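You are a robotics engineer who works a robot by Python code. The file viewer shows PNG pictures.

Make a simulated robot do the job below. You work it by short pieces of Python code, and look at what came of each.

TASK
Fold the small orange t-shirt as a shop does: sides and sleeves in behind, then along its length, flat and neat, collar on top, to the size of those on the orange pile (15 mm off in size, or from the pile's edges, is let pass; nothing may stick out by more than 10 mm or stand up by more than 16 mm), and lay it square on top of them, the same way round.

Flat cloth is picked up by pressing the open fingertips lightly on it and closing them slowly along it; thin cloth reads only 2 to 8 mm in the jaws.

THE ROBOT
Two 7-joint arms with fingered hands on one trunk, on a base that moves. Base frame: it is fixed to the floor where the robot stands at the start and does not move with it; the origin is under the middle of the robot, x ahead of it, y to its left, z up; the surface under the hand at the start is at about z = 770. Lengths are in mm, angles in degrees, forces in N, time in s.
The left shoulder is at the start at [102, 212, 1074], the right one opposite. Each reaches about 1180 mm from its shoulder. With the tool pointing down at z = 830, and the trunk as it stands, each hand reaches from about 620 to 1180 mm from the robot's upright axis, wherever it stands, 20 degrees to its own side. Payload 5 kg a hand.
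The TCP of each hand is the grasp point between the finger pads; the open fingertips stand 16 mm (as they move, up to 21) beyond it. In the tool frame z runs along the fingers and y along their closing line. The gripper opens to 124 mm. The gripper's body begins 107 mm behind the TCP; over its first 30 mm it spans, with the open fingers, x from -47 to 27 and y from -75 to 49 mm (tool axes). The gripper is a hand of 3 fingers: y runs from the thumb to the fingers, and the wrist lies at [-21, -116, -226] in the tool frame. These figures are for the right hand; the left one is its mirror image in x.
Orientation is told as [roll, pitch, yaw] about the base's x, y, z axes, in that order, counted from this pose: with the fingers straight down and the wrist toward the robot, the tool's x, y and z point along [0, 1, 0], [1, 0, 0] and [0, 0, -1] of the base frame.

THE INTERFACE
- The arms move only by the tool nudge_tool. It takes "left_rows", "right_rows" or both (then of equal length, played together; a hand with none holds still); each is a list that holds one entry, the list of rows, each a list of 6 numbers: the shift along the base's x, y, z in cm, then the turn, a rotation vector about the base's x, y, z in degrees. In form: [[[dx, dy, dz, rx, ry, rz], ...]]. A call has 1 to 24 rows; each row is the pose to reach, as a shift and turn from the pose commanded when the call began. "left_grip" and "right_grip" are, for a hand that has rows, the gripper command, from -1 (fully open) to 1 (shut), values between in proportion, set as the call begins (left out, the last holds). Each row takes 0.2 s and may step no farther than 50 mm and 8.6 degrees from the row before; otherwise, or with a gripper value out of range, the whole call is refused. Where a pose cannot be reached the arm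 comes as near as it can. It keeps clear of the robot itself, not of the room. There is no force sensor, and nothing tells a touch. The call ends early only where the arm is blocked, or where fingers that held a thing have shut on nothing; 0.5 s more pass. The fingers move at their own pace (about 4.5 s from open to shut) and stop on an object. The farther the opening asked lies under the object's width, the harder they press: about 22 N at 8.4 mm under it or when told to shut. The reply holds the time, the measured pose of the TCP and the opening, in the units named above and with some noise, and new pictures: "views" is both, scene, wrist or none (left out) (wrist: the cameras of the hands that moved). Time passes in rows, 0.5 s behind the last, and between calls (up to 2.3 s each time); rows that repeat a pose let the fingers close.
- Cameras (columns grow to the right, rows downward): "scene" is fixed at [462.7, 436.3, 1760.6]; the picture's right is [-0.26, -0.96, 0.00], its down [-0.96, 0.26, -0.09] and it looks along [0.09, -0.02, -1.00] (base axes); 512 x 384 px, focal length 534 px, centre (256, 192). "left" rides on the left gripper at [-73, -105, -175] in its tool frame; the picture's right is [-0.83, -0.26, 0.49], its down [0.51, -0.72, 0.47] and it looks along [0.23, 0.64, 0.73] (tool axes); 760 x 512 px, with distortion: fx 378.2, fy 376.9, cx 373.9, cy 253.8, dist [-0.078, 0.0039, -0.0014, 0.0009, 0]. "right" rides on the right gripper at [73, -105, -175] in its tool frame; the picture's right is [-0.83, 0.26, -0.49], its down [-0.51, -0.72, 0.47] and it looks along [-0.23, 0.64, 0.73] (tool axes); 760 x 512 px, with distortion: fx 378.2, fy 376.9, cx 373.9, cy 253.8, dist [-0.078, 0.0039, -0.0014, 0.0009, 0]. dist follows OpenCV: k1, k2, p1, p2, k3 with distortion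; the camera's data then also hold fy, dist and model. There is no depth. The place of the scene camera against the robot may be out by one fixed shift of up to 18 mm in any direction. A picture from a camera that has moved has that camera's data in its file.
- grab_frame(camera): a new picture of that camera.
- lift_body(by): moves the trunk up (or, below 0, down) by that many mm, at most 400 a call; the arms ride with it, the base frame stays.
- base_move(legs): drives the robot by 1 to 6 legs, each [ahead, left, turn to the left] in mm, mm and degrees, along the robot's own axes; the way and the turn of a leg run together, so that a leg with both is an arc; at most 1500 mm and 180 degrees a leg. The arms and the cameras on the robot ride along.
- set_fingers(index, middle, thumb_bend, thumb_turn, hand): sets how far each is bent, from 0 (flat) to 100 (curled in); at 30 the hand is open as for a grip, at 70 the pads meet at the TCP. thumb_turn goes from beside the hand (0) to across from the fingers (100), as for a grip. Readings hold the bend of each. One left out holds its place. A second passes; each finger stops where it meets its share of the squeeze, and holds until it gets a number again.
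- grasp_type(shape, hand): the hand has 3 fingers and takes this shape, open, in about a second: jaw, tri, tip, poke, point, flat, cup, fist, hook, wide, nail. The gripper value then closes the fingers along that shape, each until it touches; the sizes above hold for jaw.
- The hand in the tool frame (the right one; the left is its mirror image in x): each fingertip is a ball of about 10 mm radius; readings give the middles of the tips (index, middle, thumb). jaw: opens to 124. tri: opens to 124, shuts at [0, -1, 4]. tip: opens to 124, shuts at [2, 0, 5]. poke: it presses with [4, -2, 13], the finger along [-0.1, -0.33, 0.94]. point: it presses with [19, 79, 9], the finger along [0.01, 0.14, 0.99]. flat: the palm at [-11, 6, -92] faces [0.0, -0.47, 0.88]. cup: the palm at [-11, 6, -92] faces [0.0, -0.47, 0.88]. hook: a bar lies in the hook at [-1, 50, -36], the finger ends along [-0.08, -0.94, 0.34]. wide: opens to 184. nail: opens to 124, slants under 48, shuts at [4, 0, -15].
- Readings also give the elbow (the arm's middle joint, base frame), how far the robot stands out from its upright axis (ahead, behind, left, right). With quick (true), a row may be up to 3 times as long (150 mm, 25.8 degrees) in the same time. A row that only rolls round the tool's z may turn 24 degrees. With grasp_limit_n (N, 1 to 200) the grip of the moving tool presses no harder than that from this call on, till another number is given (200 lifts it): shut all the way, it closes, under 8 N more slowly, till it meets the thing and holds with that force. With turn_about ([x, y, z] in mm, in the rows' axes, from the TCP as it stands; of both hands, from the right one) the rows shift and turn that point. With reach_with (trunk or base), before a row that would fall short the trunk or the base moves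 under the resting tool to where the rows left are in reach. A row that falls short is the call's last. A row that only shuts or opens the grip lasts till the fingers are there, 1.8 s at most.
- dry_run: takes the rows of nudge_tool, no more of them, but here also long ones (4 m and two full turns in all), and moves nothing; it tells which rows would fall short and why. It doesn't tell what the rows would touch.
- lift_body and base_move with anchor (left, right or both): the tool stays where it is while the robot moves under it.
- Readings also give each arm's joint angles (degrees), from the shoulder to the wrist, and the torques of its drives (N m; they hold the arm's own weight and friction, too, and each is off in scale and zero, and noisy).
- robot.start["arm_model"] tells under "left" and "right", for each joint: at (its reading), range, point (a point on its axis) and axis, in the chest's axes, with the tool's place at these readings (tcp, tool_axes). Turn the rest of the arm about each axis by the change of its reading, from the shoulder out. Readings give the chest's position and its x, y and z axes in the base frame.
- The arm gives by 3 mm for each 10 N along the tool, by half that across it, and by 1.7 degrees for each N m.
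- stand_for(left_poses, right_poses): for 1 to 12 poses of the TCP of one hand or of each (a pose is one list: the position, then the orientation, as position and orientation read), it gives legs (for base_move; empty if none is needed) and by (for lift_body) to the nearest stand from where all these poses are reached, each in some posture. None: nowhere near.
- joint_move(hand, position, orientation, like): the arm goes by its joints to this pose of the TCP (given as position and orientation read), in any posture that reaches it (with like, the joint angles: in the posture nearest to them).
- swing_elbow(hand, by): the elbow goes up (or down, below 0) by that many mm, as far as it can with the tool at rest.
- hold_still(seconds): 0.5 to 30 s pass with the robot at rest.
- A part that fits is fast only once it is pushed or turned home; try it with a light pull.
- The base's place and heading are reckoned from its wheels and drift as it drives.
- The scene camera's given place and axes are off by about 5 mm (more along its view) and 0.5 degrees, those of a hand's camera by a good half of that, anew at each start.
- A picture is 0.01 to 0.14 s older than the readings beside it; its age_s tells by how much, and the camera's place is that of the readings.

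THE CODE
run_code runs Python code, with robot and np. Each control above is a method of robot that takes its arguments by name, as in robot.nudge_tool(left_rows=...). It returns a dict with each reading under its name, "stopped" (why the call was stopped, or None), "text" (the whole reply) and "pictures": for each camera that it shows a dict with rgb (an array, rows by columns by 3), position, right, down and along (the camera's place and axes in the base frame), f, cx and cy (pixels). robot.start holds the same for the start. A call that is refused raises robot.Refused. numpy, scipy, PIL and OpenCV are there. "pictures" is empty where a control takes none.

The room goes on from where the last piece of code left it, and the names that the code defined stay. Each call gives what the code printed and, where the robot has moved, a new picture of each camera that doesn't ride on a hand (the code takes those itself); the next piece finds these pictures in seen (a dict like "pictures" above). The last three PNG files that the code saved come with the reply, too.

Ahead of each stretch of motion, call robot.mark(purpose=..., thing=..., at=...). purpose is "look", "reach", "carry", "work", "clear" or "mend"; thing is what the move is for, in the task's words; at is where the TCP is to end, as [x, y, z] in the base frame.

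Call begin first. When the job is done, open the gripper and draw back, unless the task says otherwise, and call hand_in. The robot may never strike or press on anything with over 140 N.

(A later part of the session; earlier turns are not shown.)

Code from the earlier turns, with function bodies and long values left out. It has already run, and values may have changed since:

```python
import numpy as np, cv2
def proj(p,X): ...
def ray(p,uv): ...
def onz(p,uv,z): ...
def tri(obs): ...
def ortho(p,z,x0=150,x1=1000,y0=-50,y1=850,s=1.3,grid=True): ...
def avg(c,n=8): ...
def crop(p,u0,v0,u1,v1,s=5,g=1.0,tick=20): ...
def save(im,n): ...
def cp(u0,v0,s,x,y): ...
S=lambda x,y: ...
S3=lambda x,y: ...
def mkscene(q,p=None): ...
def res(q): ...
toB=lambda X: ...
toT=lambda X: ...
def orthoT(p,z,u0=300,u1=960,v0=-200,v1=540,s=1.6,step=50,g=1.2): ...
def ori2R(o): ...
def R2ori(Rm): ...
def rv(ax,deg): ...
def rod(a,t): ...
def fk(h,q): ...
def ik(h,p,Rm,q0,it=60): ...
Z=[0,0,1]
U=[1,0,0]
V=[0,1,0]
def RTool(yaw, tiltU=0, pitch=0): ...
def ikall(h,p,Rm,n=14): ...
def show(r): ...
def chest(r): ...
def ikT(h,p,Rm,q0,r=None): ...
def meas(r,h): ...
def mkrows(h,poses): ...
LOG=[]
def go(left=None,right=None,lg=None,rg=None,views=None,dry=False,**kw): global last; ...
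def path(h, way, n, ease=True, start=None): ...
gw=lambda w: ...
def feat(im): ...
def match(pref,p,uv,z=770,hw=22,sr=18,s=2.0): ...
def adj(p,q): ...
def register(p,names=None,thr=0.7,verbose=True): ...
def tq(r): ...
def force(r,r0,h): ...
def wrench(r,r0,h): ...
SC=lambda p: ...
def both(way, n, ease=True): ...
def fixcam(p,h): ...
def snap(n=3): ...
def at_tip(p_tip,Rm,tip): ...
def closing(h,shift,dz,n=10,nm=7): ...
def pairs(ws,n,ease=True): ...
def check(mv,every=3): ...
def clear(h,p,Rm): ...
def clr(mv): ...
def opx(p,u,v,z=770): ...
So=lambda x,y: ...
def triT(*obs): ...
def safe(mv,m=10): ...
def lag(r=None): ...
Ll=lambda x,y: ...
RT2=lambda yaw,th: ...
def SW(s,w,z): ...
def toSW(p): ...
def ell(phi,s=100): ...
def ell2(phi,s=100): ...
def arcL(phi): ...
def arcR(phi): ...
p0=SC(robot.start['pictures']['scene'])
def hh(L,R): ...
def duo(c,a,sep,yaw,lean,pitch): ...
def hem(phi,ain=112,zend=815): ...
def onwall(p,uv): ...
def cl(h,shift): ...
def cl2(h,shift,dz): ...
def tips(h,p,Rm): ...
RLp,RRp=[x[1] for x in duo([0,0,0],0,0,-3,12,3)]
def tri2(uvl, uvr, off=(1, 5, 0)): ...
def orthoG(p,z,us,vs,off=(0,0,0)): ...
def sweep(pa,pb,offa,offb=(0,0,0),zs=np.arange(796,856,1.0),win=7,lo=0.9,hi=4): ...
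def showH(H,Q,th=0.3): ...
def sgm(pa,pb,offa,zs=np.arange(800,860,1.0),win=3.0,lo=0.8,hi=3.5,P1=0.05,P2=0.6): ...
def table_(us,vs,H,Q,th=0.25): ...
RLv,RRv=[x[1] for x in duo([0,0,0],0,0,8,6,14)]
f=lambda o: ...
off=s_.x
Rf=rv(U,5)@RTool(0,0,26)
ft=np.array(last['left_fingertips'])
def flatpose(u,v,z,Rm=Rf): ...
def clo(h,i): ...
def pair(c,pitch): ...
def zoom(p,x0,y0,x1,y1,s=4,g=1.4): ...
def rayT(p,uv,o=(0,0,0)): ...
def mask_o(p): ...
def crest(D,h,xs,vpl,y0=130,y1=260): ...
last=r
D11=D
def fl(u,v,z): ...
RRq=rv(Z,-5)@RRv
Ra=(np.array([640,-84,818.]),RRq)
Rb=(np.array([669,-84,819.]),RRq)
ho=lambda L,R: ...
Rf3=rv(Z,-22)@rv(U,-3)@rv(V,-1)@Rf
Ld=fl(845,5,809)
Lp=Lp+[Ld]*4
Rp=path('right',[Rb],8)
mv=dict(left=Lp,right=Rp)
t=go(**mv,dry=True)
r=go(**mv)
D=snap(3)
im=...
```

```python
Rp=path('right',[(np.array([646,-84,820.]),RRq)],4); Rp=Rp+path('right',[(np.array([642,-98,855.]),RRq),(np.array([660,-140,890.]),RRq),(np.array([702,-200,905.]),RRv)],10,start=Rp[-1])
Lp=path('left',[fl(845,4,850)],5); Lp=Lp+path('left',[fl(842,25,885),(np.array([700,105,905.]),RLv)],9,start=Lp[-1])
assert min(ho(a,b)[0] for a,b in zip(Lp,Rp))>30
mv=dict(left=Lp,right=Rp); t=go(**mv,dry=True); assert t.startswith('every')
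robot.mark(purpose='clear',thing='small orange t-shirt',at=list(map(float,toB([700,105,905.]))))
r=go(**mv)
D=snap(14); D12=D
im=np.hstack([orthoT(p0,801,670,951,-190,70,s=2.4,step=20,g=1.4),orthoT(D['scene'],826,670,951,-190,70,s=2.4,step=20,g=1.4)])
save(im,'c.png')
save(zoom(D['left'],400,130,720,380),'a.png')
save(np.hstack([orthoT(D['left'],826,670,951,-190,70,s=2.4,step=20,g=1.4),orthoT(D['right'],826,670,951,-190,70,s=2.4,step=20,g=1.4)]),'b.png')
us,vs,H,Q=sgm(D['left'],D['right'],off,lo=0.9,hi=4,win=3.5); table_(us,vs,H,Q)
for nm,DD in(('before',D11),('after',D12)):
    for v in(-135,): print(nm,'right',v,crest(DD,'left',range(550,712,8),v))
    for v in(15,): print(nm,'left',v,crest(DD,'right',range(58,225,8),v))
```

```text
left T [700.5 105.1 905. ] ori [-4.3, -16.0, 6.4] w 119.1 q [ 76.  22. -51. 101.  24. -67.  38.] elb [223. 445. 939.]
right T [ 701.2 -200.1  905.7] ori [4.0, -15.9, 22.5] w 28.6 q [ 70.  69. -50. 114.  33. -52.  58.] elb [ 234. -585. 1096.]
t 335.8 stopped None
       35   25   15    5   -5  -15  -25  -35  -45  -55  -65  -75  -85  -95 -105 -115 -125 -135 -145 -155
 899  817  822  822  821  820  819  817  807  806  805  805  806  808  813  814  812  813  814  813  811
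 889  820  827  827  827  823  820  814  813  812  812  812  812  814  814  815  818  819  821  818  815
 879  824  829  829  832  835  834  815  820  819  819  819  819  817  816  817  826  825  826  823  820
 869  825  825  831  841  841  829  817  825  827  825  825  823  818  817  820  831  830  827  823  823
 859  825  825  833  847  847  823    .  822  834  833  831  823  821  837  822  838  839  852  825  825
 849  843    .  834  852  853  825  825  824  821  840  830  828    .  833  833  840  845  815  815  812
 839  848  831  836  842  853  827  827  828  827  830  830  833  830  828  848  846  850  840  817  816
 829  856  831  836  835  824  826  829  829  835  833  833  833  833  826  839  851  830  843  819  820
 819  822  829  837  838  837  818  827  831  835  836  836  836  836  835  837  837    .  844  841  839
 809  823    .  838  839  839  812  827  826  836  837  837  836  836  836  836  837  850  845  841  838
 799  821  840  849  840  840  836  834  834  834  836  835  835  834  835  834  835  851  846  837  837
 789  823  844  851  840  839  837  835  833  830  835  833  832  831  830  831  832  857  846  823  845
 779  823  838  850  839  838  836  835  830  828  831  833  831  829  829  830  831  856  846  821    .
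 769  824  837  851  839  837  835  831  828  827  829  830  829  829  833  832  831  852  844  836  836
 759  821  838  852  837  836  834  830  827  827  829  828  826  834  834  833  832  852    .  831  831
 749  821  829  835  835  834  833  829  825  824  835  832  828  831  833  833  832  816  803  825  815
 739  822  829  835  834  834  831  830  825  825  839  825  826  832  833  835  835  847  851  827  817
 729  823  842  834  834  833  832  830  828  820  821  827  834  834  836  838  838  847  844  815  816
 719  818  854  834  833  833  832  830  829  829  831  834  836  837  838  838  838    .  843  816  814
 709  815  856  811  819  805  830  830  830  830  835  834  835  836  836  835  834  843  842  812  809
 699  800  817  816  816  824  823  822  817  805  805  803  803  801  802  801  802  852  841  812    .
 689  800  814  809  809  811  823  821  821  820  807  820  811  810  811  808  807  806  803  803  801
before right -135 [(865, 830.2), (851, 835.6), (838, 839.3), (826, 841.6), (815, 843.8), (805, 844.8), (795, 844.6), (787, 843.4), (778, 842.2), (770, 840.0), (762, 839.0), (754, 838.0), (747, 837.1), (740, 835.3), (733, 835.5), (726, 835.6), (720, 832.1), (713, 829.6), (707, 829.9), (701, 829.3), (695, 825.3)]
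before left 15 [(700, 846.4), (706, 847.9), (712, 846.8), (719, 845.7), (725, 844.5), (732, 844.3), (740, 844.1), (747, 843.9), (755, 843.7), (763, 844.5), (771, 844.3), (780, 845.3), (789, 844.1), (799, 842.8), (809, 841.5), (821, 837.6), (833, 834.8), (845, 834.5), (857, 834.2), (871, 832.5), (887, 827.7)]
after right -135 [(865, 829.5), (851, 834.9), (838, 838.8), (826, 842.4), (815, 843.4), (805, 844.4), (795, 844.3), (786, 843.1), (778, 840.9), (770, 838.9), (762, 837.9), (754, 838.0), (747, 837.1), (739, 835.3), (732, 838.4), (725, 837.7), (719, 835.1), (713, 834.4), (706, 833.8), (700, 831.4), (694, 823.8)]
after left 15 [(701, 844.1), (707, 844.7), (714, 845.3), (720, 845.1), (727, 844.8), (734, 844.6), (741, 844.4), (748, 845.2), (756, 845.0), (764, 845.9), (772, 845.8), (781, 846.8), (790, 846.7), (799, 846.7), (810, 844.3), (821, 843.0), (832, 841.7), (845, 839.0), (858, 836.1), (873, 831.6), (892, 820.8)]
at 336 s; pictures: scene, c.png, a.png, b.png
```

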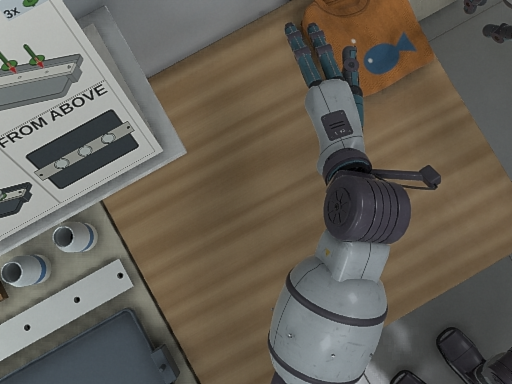

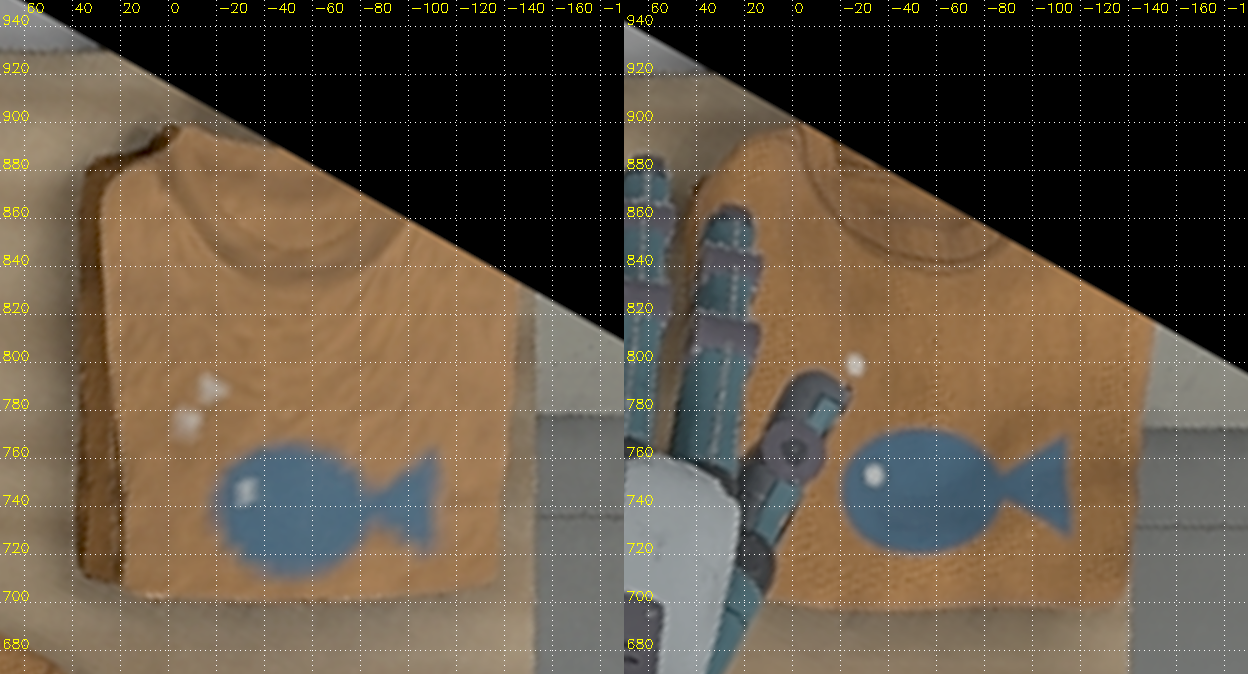

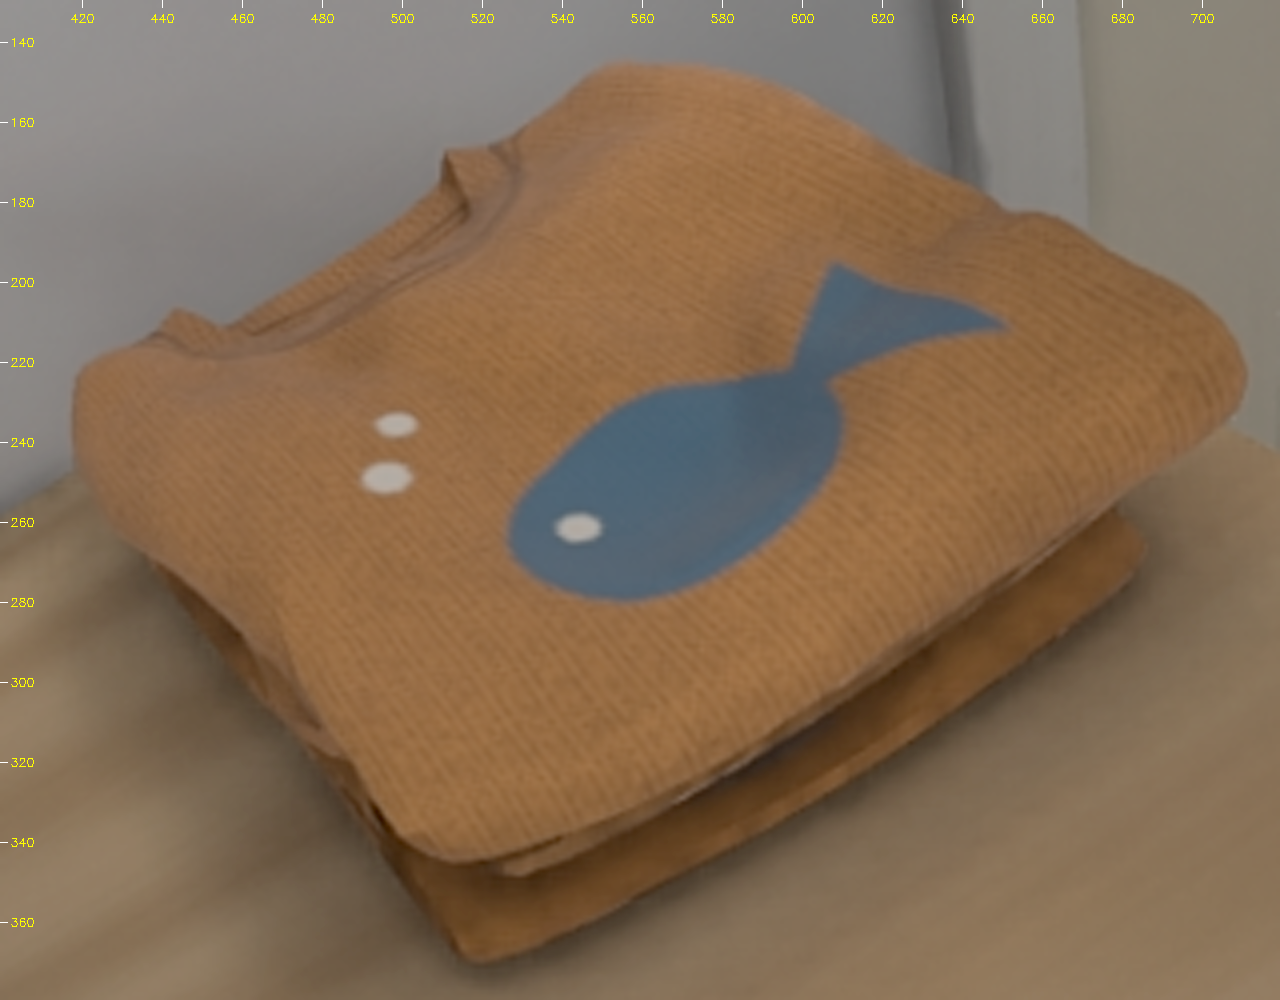

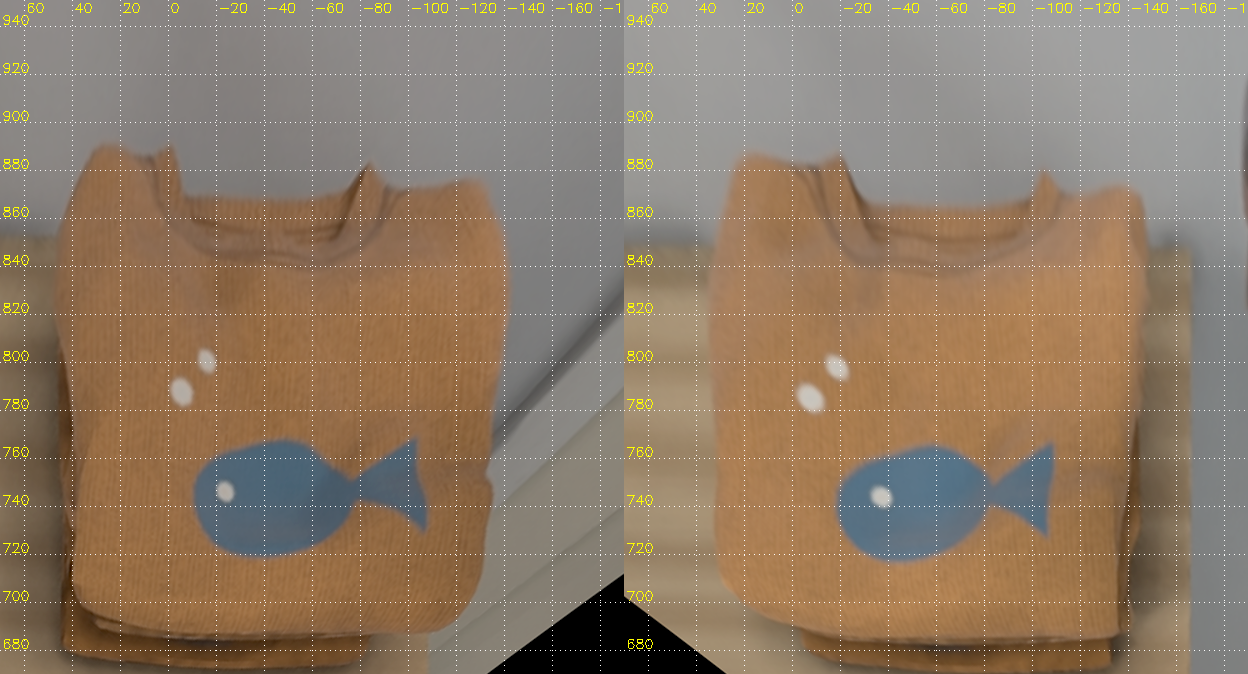

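```python
robot.mark(purpose='clear',thing='small orange t-shirt',at=list(map(float,toB([700,105,905.]))))
r=robot.grasp_type(shape='jaw',hand='left'); last=r; LOG.append(r); print(r['stopped'],r['left_width'],r['left_fingertips'])
D=snap(10); D13=D
im=np.hstack([orthoT(p0,801,680,920,-170,70,s=3,step=10,g=1.4),orthoT(D['scene'],823,680,920,-170,70,s=3,step=10,g=1.4)])
save(im,'c.png')
save(zoom(D['right'],45,130,365,380),'b.png')
```

```text
None 118.6 [[-8.4, 72.8, 2.3], [14.5, 73.9, 3.9], [-13.1, -64.8, 5.2]]
at 337 s; pictures: scene, c.png, b.png
```

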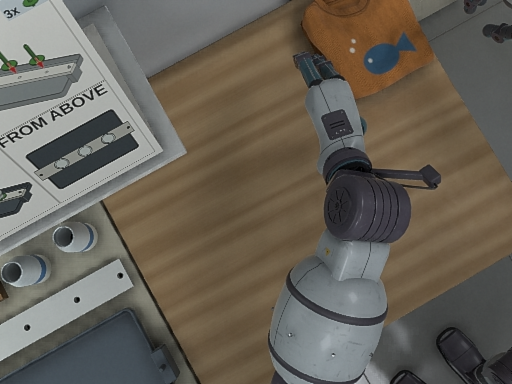

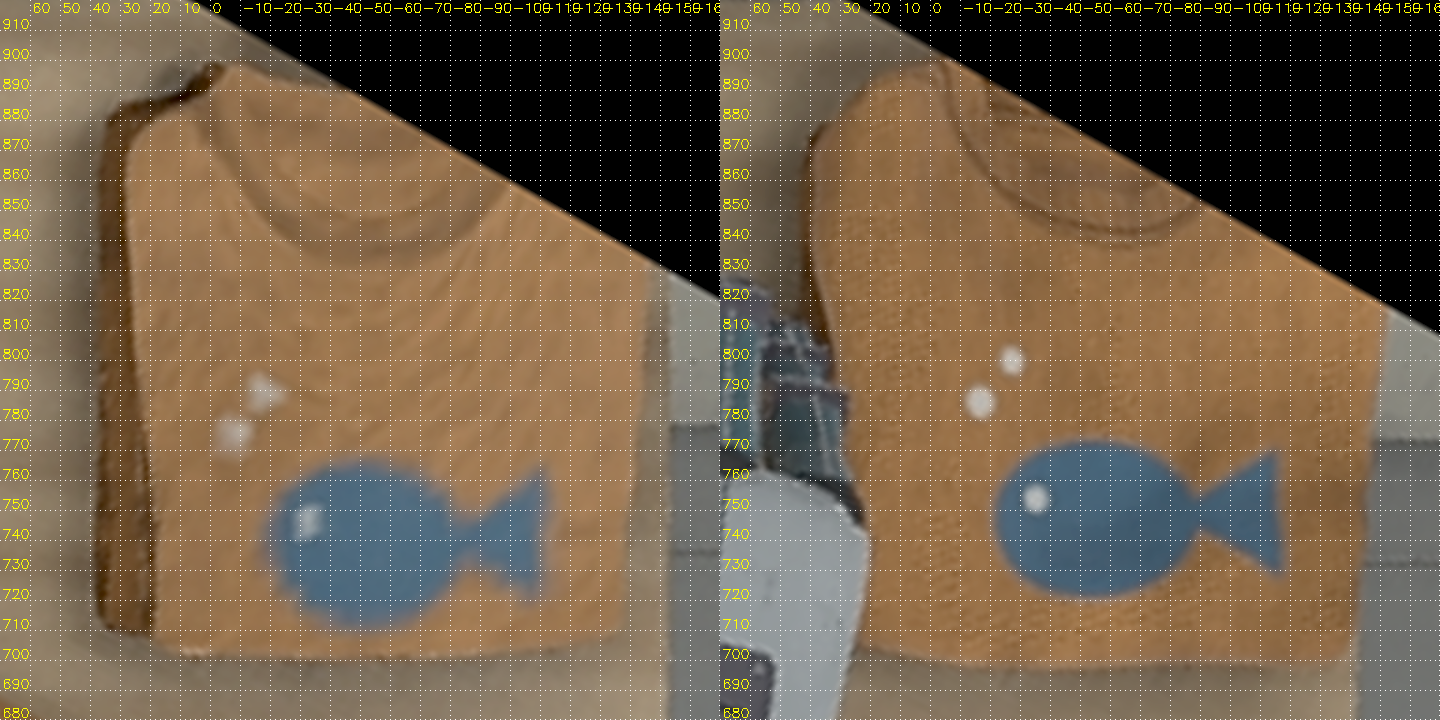

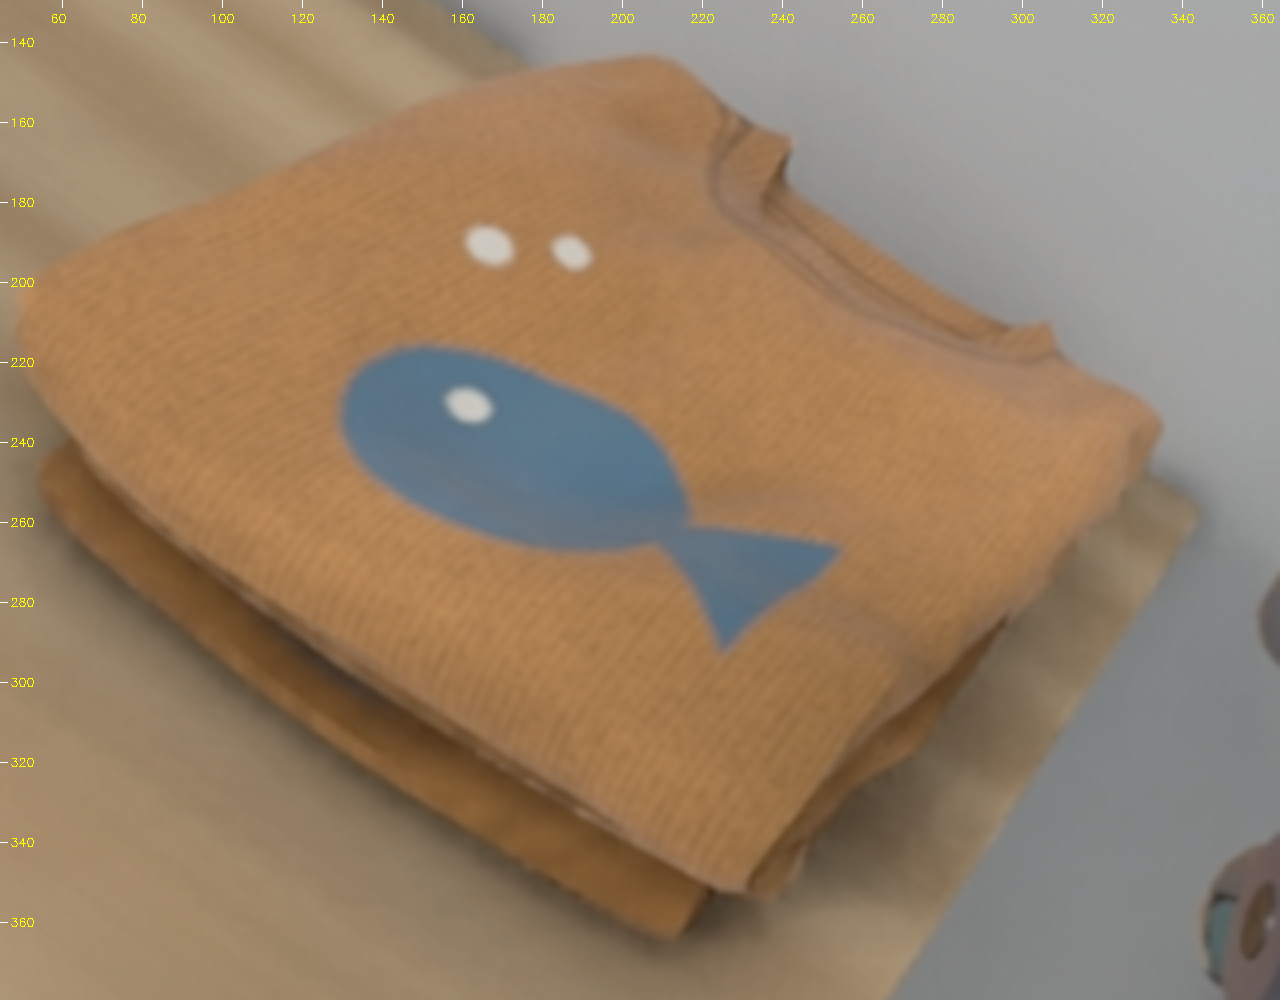

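```python
RLq=rv(Z,-28)@RLp
tj=np.array([[-9,71,4],[16,72,5],[0,-72,2.]])
def idx(u,v,z): return (np.array([u,v,z],float)-RLq@tj[0],RLq)
P=idx(842,39,826); print(P[0],[(P[0]+RLq@t).round(1) for t in tj],clear('left',*P))
Lp=path('left',[idx(832,80,880),idx(841,68,845),idx(842,64,824)],10)
Lp=Lp+path('left',[P],5,start=Lp[-1])
print([(p+Rm@tj[0]).round() for p,Rm in Lp])
mv=dict(left=Lp); safe(mv)
robot.mark(purpose='work',thing='small orange t-shirt (nudge the left shoulder fold in)',at=list(map(float,toB(P[0]))))
r=go(**mv); print(tips('left',*meas(r,'left')))
D=snap(3)
save(np.hstack([D['left']['rgb'],D['right']['rgb']]),'b.png')
```

```text
[781.6  77.5 823.6] [array([842.,  39., 826.]), array([853.4,  60.4, 819.8]), array([716.3, 107.3, 817.2])] {'shelf': np.float64(65.86573074954649), 'wall': np.float64(88.2820299833653), 'table': np.float64(89.44813207758023)}
[array([777.,  88., 919.]), array([790.,  89., 916.]), array([803.,  89., 910.]), array([816.,  87., 902.]), array([826.,  84., 892.]), array([832.,  80., 880.]), array([838.,  75., 865.]), array([841.,  69., 847.]), array([842.,  66., 834.]), array([842.,  64., 824.]), array([842.,  60., 824.]), array([842.,  55., 825.]), array([842.,  48., 825.]), array([842.,  43., 826.]), array([842.,  39., 826.])]
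left {'shelf': 28, 'wall': 88, 'table': 87}
left 0/46 0/45 0/40 0/38 0/38 [ 90.  15. -64.  67.  64. -53.   9.] [ 303.  402. 1019.]
left T [782.3  77.9 823.5] ori [-12.1, -3.6, -10.3] w 117.8 q [ 84.  11. -52.  66.  56. -58.   5.] elb [292. 375. 982.]
right T [ 701.3 -200.4  905.7] ori [3.9, -15.9, 22.5] w 28.6 q [ 70.  69. -50. 114.  33. -52.  58.] elb [ 234. -585. 1097.]
t 340.1 stopped None
[array([844.1,  39.9, 825.7]), array([853.9,  59.9, 820.2]), array([716.5, 108.6, 816.2])]
at 341 s; pictures: scene, b.png
```

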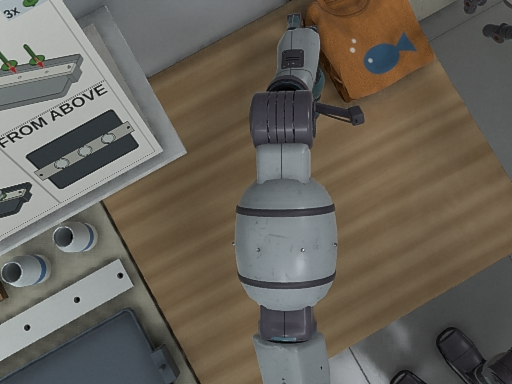

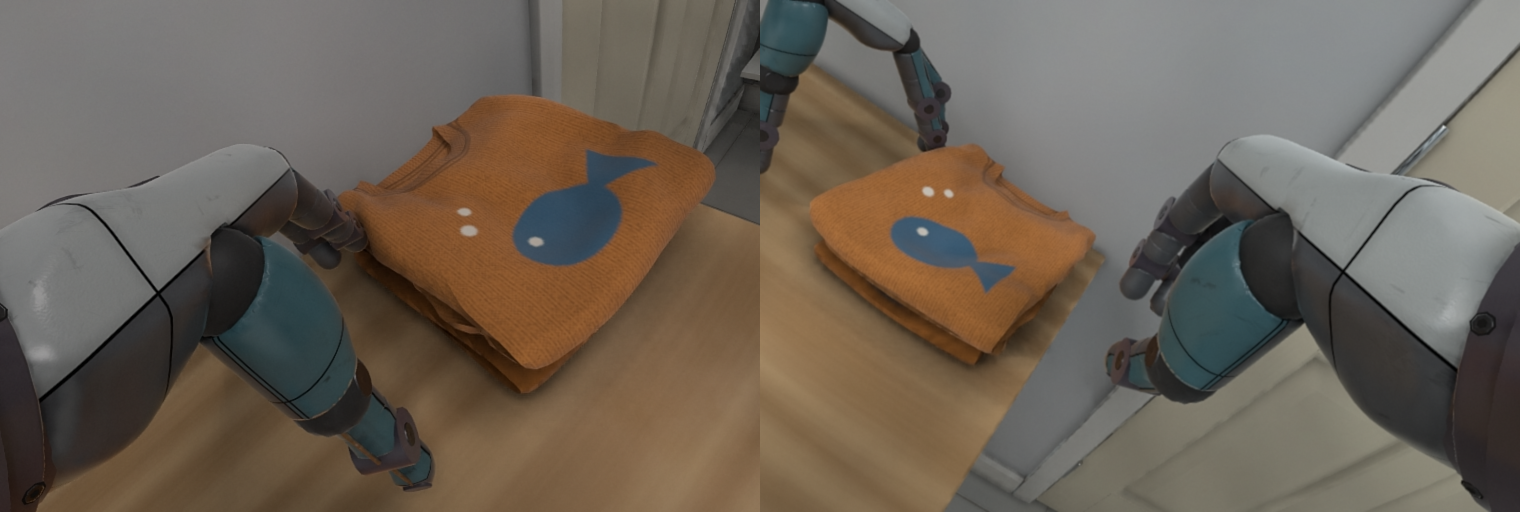

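```python
Lp=path('left',[idx(840,66,828),idx(825,100,850)],6)
mv=dict(left=Lp); safe(mv)
robot.mark(purpose='clear',thing='small orange t-shirt',at=list(map(float,toB(Lp[-1][0]))))
r=go(**mv)
D=snap(12); D14=D
im=np.hstack([orthoT(p0,801,680,920,-170,70,s=3,step=10,g=1.4),orthoT(D['scene'],823,680,920,-170,70,s=3,step=10,g=1.4)])
save(im,'c.png')
save(zoom(D['left'],350,100,740,400,s=3.4),'b.png')
us,vs,H,Q=sgm(D['left'],D['right'],off,lo=0.9,hi=4,win=3.5); table_(us,vs,H,Q)
for nm,DD in(('before',D13),('after',D14)):
    for v in(15,): print(nm,'left',v,crest(DD,'right',range(58,225,8),v))
```

```text
left {'shelf': 13, 'wall': 89, 'table': 90}
left 0/37 0/43 0/44 [ 89.  21. -61.  72.  66. -55.   7.] [ 280.  450. 1023.]
left T [764.5 138.5 848.3] ori [-12.1, -3.7, -10.2] w 117.8 q [ 84.  18. -50.  72.  60. -61.   4.] elb [272. 423. 986.]
right T [ 701.1 -200.4  905.8] ori [4.0, -15.9, 22.5] w 28.6 q [ 70.  69. -50. 114.  33. -52.  58.] elb [ 234. -585. 1097.]
t 344.2 stopped None
       35   25   15    5   -5  -15  -25  -35  -45  -55  -65  -75  -85  -95 -105 -115 -125 -135 -145 -155
 899  817  823    .  822  821  818  817  809  808  807  807  812  811  813  813  812  813  821  811  808
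 889  821  830  831  828  825  808  815  814  814  813  813  813  813  813  805  818  820  821  817  815
 879  825  829  830  837  826  834  815  815  816  815  814  813    .  829  807  826  825  826  823  821
 869  833  827  829  840  822  841  816  842  835  835  832  841  835  836  840  832  825  828  824  823
 859  850    .  838  837  837  828  853  853  843  842  845  844  842  842  843  843  840    .  825  828
 849  823  839  838  855  856  857  856  856  850  857  857  852  849  848  850  845  843    .  847  833
 839  823  819  847  832  844  829  827  859  833  831  859  859  859  838  854  845  838  853  850  832
 829  824  833  838  836  842    .  831  835  835  834  835  832  832  832  849  847  856  855  822  850
 819  825  830  839  845  845    .  835  840  835  836  836    .  835  831  853  840  848  853  825  853
 809  825  834  839  839  846  843  836  847  842  836  836  835  834  835  835  836  849  840  836  837
 799  825  834  839  840  839  839  835  833  832  835  834  834  832  832  833  834  853  841  825  838
 789  847  828  839  839  838  835  834  833  829    .  832    .  828  829  829  829  842  842  824  822
 779  857  828  839  839  837  835  834  833  827  831  831  829  827  827  829  829  844  838  824    .
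 769  823  829  839  838  836  834  831  823  825  828  825  827  829  834  836  830  843  837  826  826
 759  822  829  838  836  835  832  827  825  825  828  827  824  831  831  831  830  842  838  826  815
 749  823  830  837  834  833  829  828  824  823  833  832  827  829  831  831  831  839  840  824  817
 739  817  833  834  833  833  829  829  823  823  824  832  833  831  830  833    .  857  840  819  804
 729  815  836  833  833  833  831  829  827  821  829  829  833  833  835  836  837  856  839  831  830
 719  851  831  833  832  832  830  829  828  831  832  833  834  839  836  836  836  852  825  822  829
 709  853  829  831  829  829  829  829  829  830  832  833  834  835  835  833  833  850    .  814  814
 699  843  839  838  818  815  814  813  814  811  809  809  810  809  809  805  814  814    .  810  805
 689  800  801  800  822  816  814  814  813  811  809  808  808  809  810  825  820  818  817  839  818
before left 15 [(702, 844.6), (708, 845.2), (714, 845.8), (721, 845.6), (727, 845.4), (734, 844.2), (741, 845.0), (749, 844.8), (756, 845.7), (764, 845.6), (773, 846.5), (781, 847.5), (790, 847.4), (800, 846.3), (810, 845.1), (821, 843.8), (833, 841.3), (846, 838.6), (859, 837.1), (875, 831.2), (894, 820.3)]
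after left 15 [(702, 844.6), (708, 845.2), (714, 845.8), (721, 845.6), (727, 845.4), (734, 845.2), (741, 845.0), (749, 844.9), (756, 845.7), (765, 845.6), (773, 846.5), (781, 847.5), (790, 847.5), (800, 846.3), (810, 845.1), (821, 843.9), (833, 842.6), (845, 839.9), (859, 837.1), (874, 832.7), (892, 823.4)]
at 346 s; pictures: scene, c.png, b.png
```

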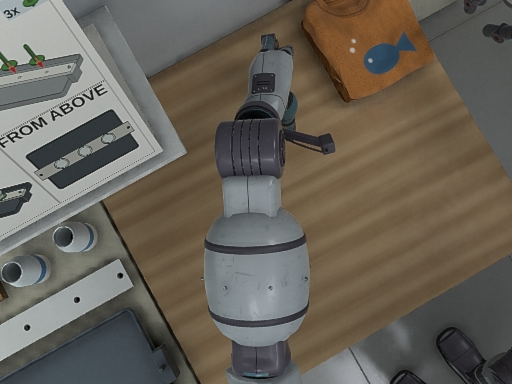

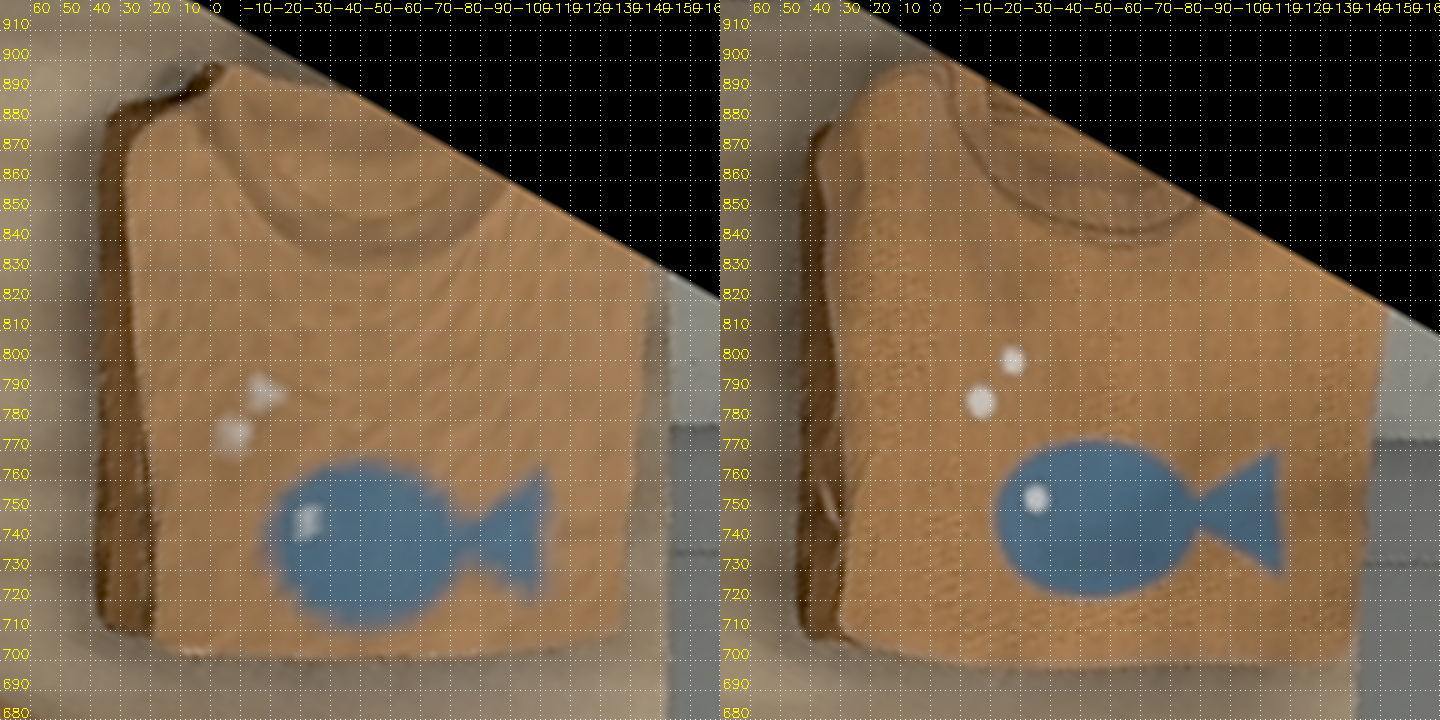

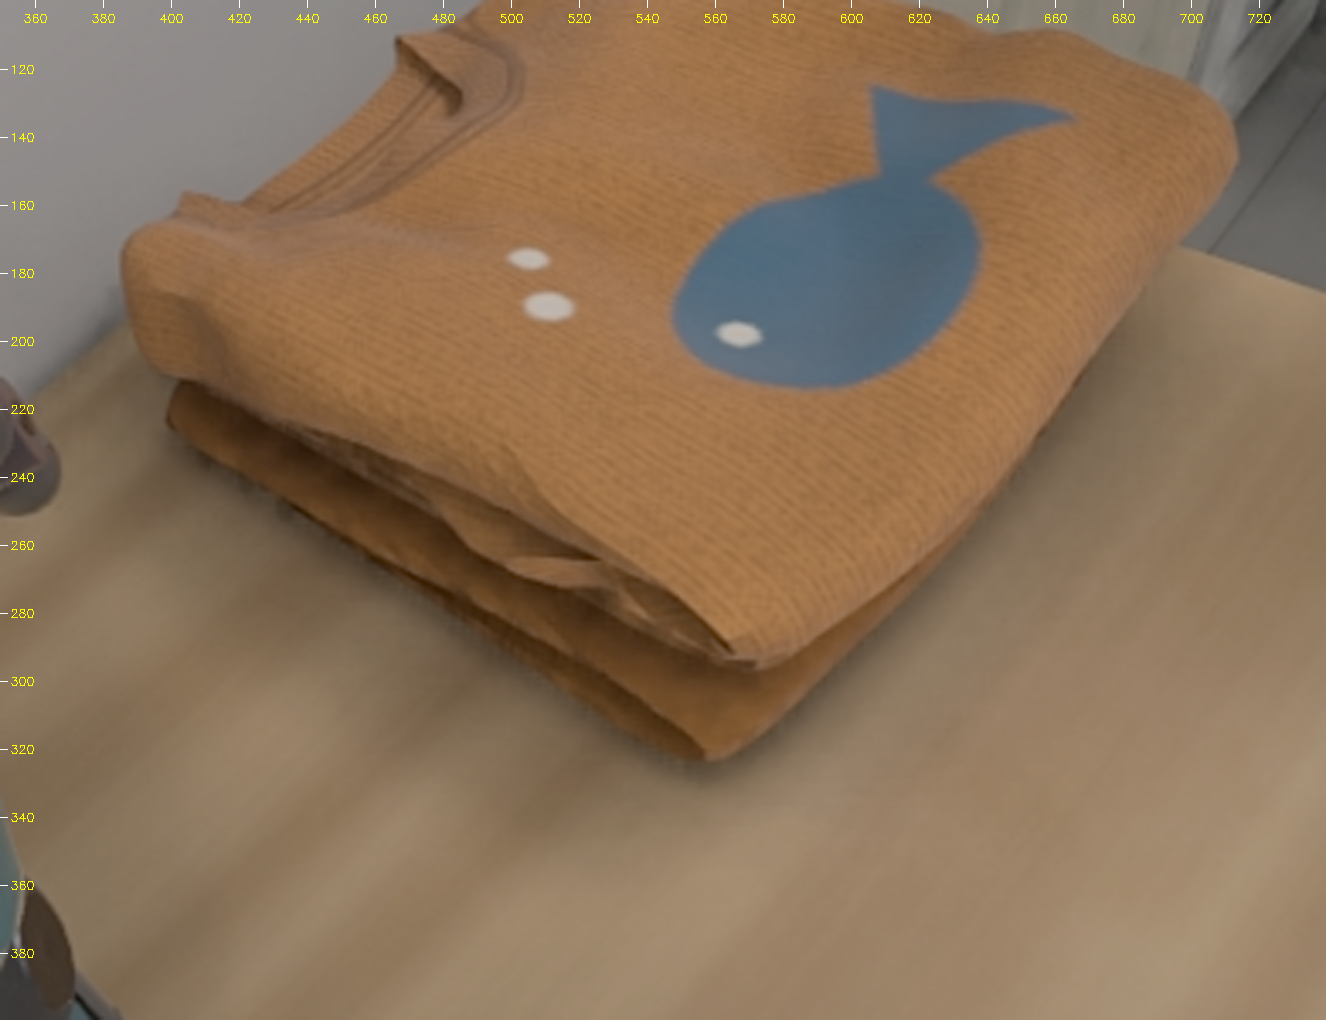

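```python
Lp=path('left',[(np.array([700,140,875.]),RLq),(np.array([620,150,930.]),RLv)],10)
Rp=path('right',[(np.array([630,-215,930.]),RRv)],10)
mv=dict(left=Lp,right=Rp); safe(mv)
robot.mark(purpose='clear',thing='small orange t-shirt',at=list(map(float,toB([620,150,930.]))))
r=go(**mv,lg=-1,rg=-1)
D=snap(12); D15=D
im=np.hstack([orthoT(p0,801,680,920,-170,70,s=3,step=10,g=1.4),orthoT(D['scene'],823,680,920,-170,70,s=3,step=10,g=1.4)])
save(im,'c.png')
save(np.hstack([D['left']['rgb'],D['right']['rgb']]),'b.png')
save(np.hstack([cv2.resize(p0['rgb'],None,fx=1.4,fy=1.4),cv2.resize(D['scene']['rgb'],None,fx=1.4,fy=1.4)]),'a.png')
```

```text
left {'shelf': 19, 'wall': 117, 'table': 118}
right {'shelf': 494, 'wall': 188, 'table': 163}
left 0/44 0/50 0/31 0/29 [ 86.  37. -66. 115.  30. -65.  54.] [ 191.  557. 1027.]
right 0/29 0/24 0/20 0/19 [ 61.  77. -44. 125.  33. -53.  63.] [ 185. -620. 1133.]
left T [620.1 150.4 931.3] ori [-4.0, -15.9, 6.7] w 117.8 q [ 73.  31. -49. 115.  26. -72.  42.] elb [172. 507. 944.]
right T [ 629.9 -214.8  931.4] ori [4.0, -15.9, 22.5] w 117.0 q [ 66.  78. -48. 125.  32. -53.  65.] elb [ 187. -621. 1143.]
t 350.6 stopped None
at 352 s; pictures: scene, c.png, b.png, a.png
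```

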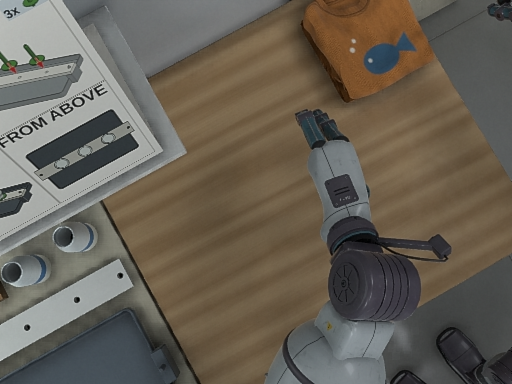

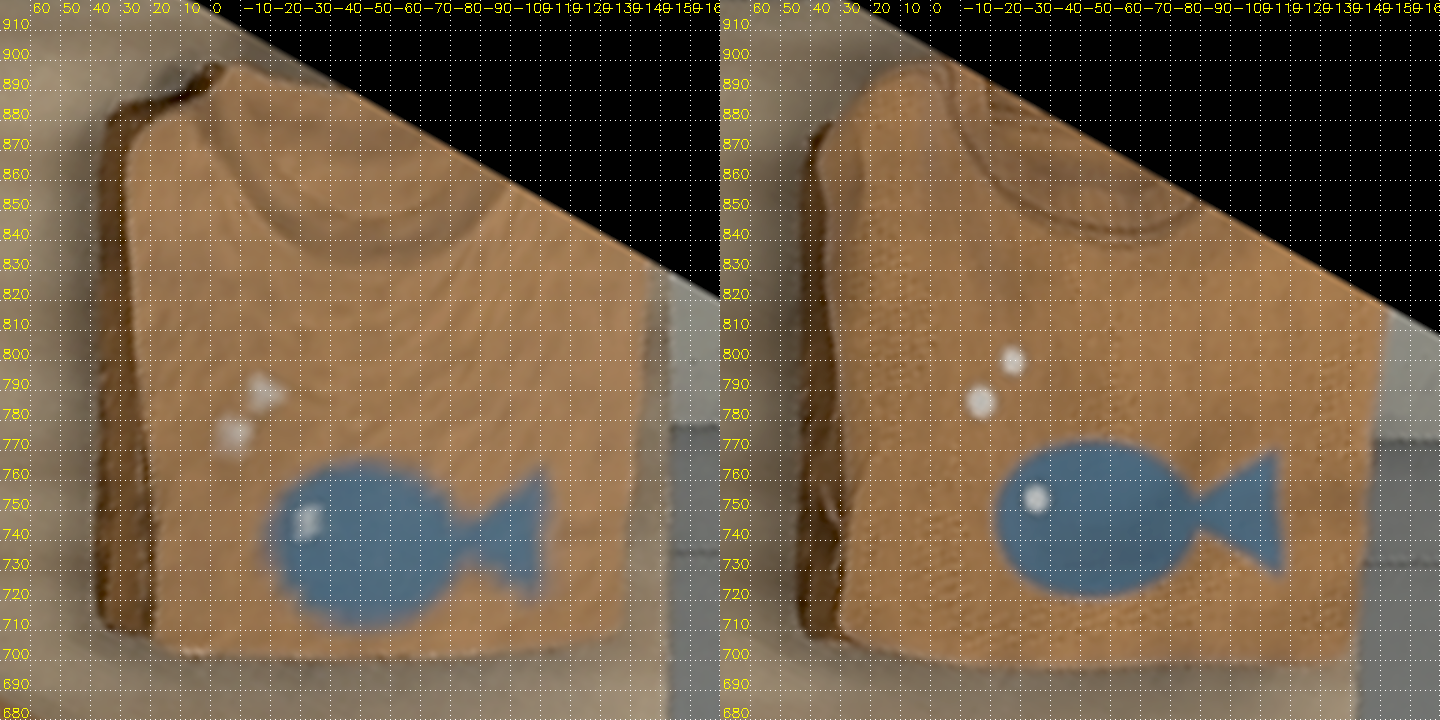

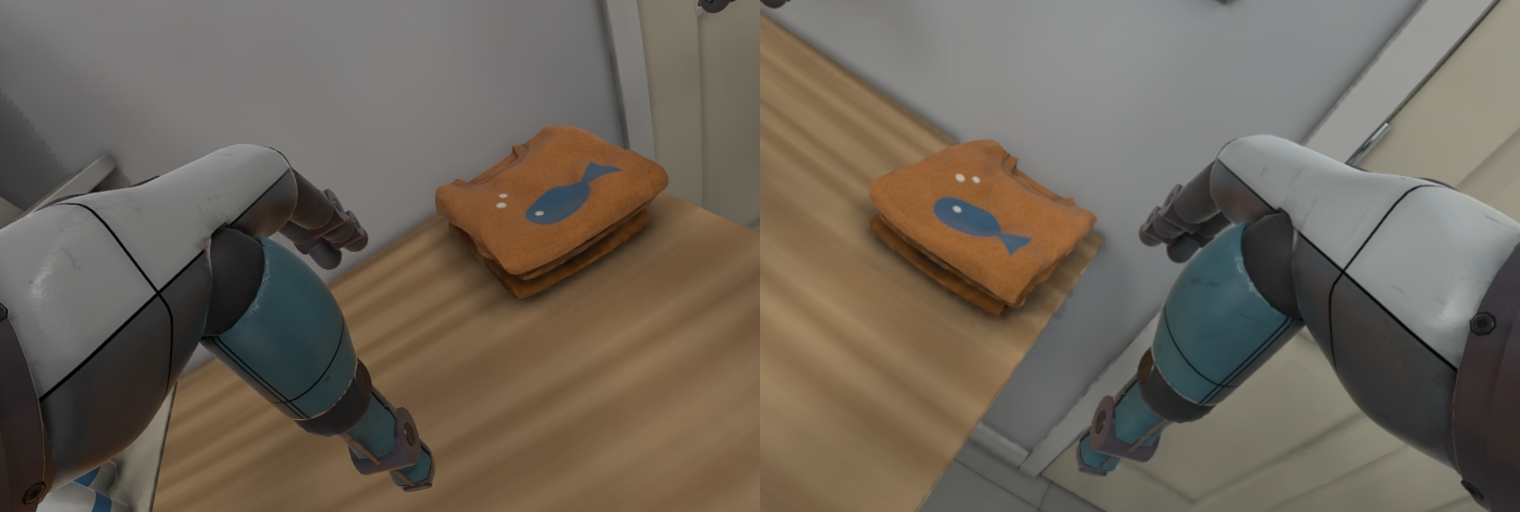

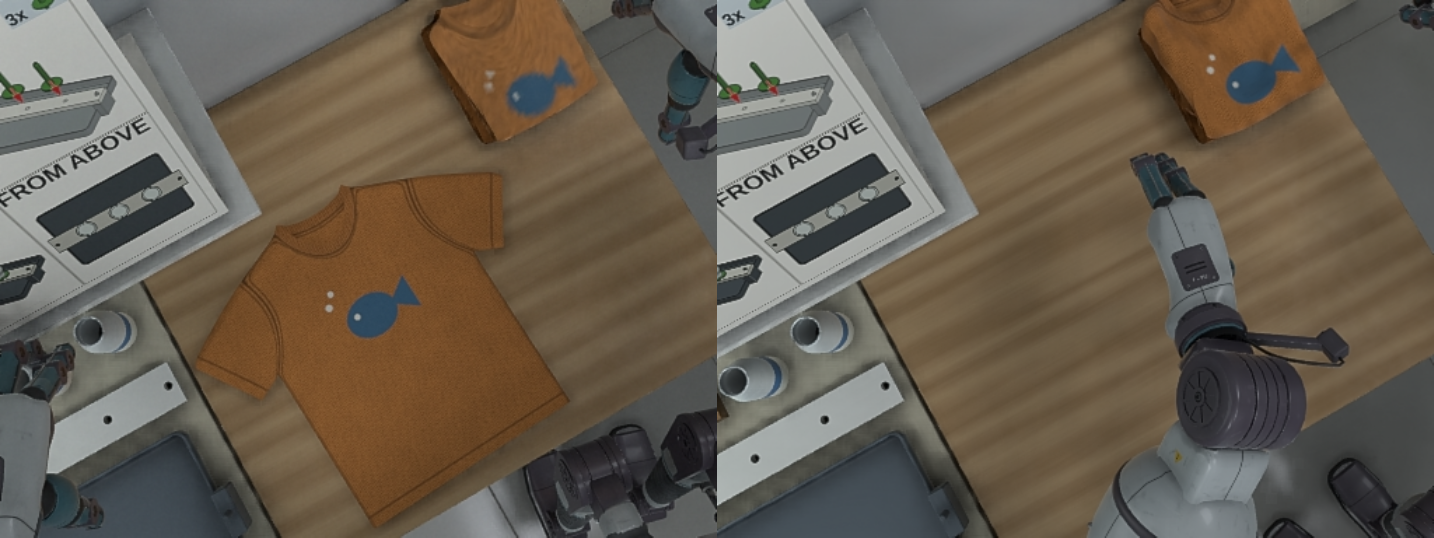

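Request:
hand_in()

```text
Handed in.
```

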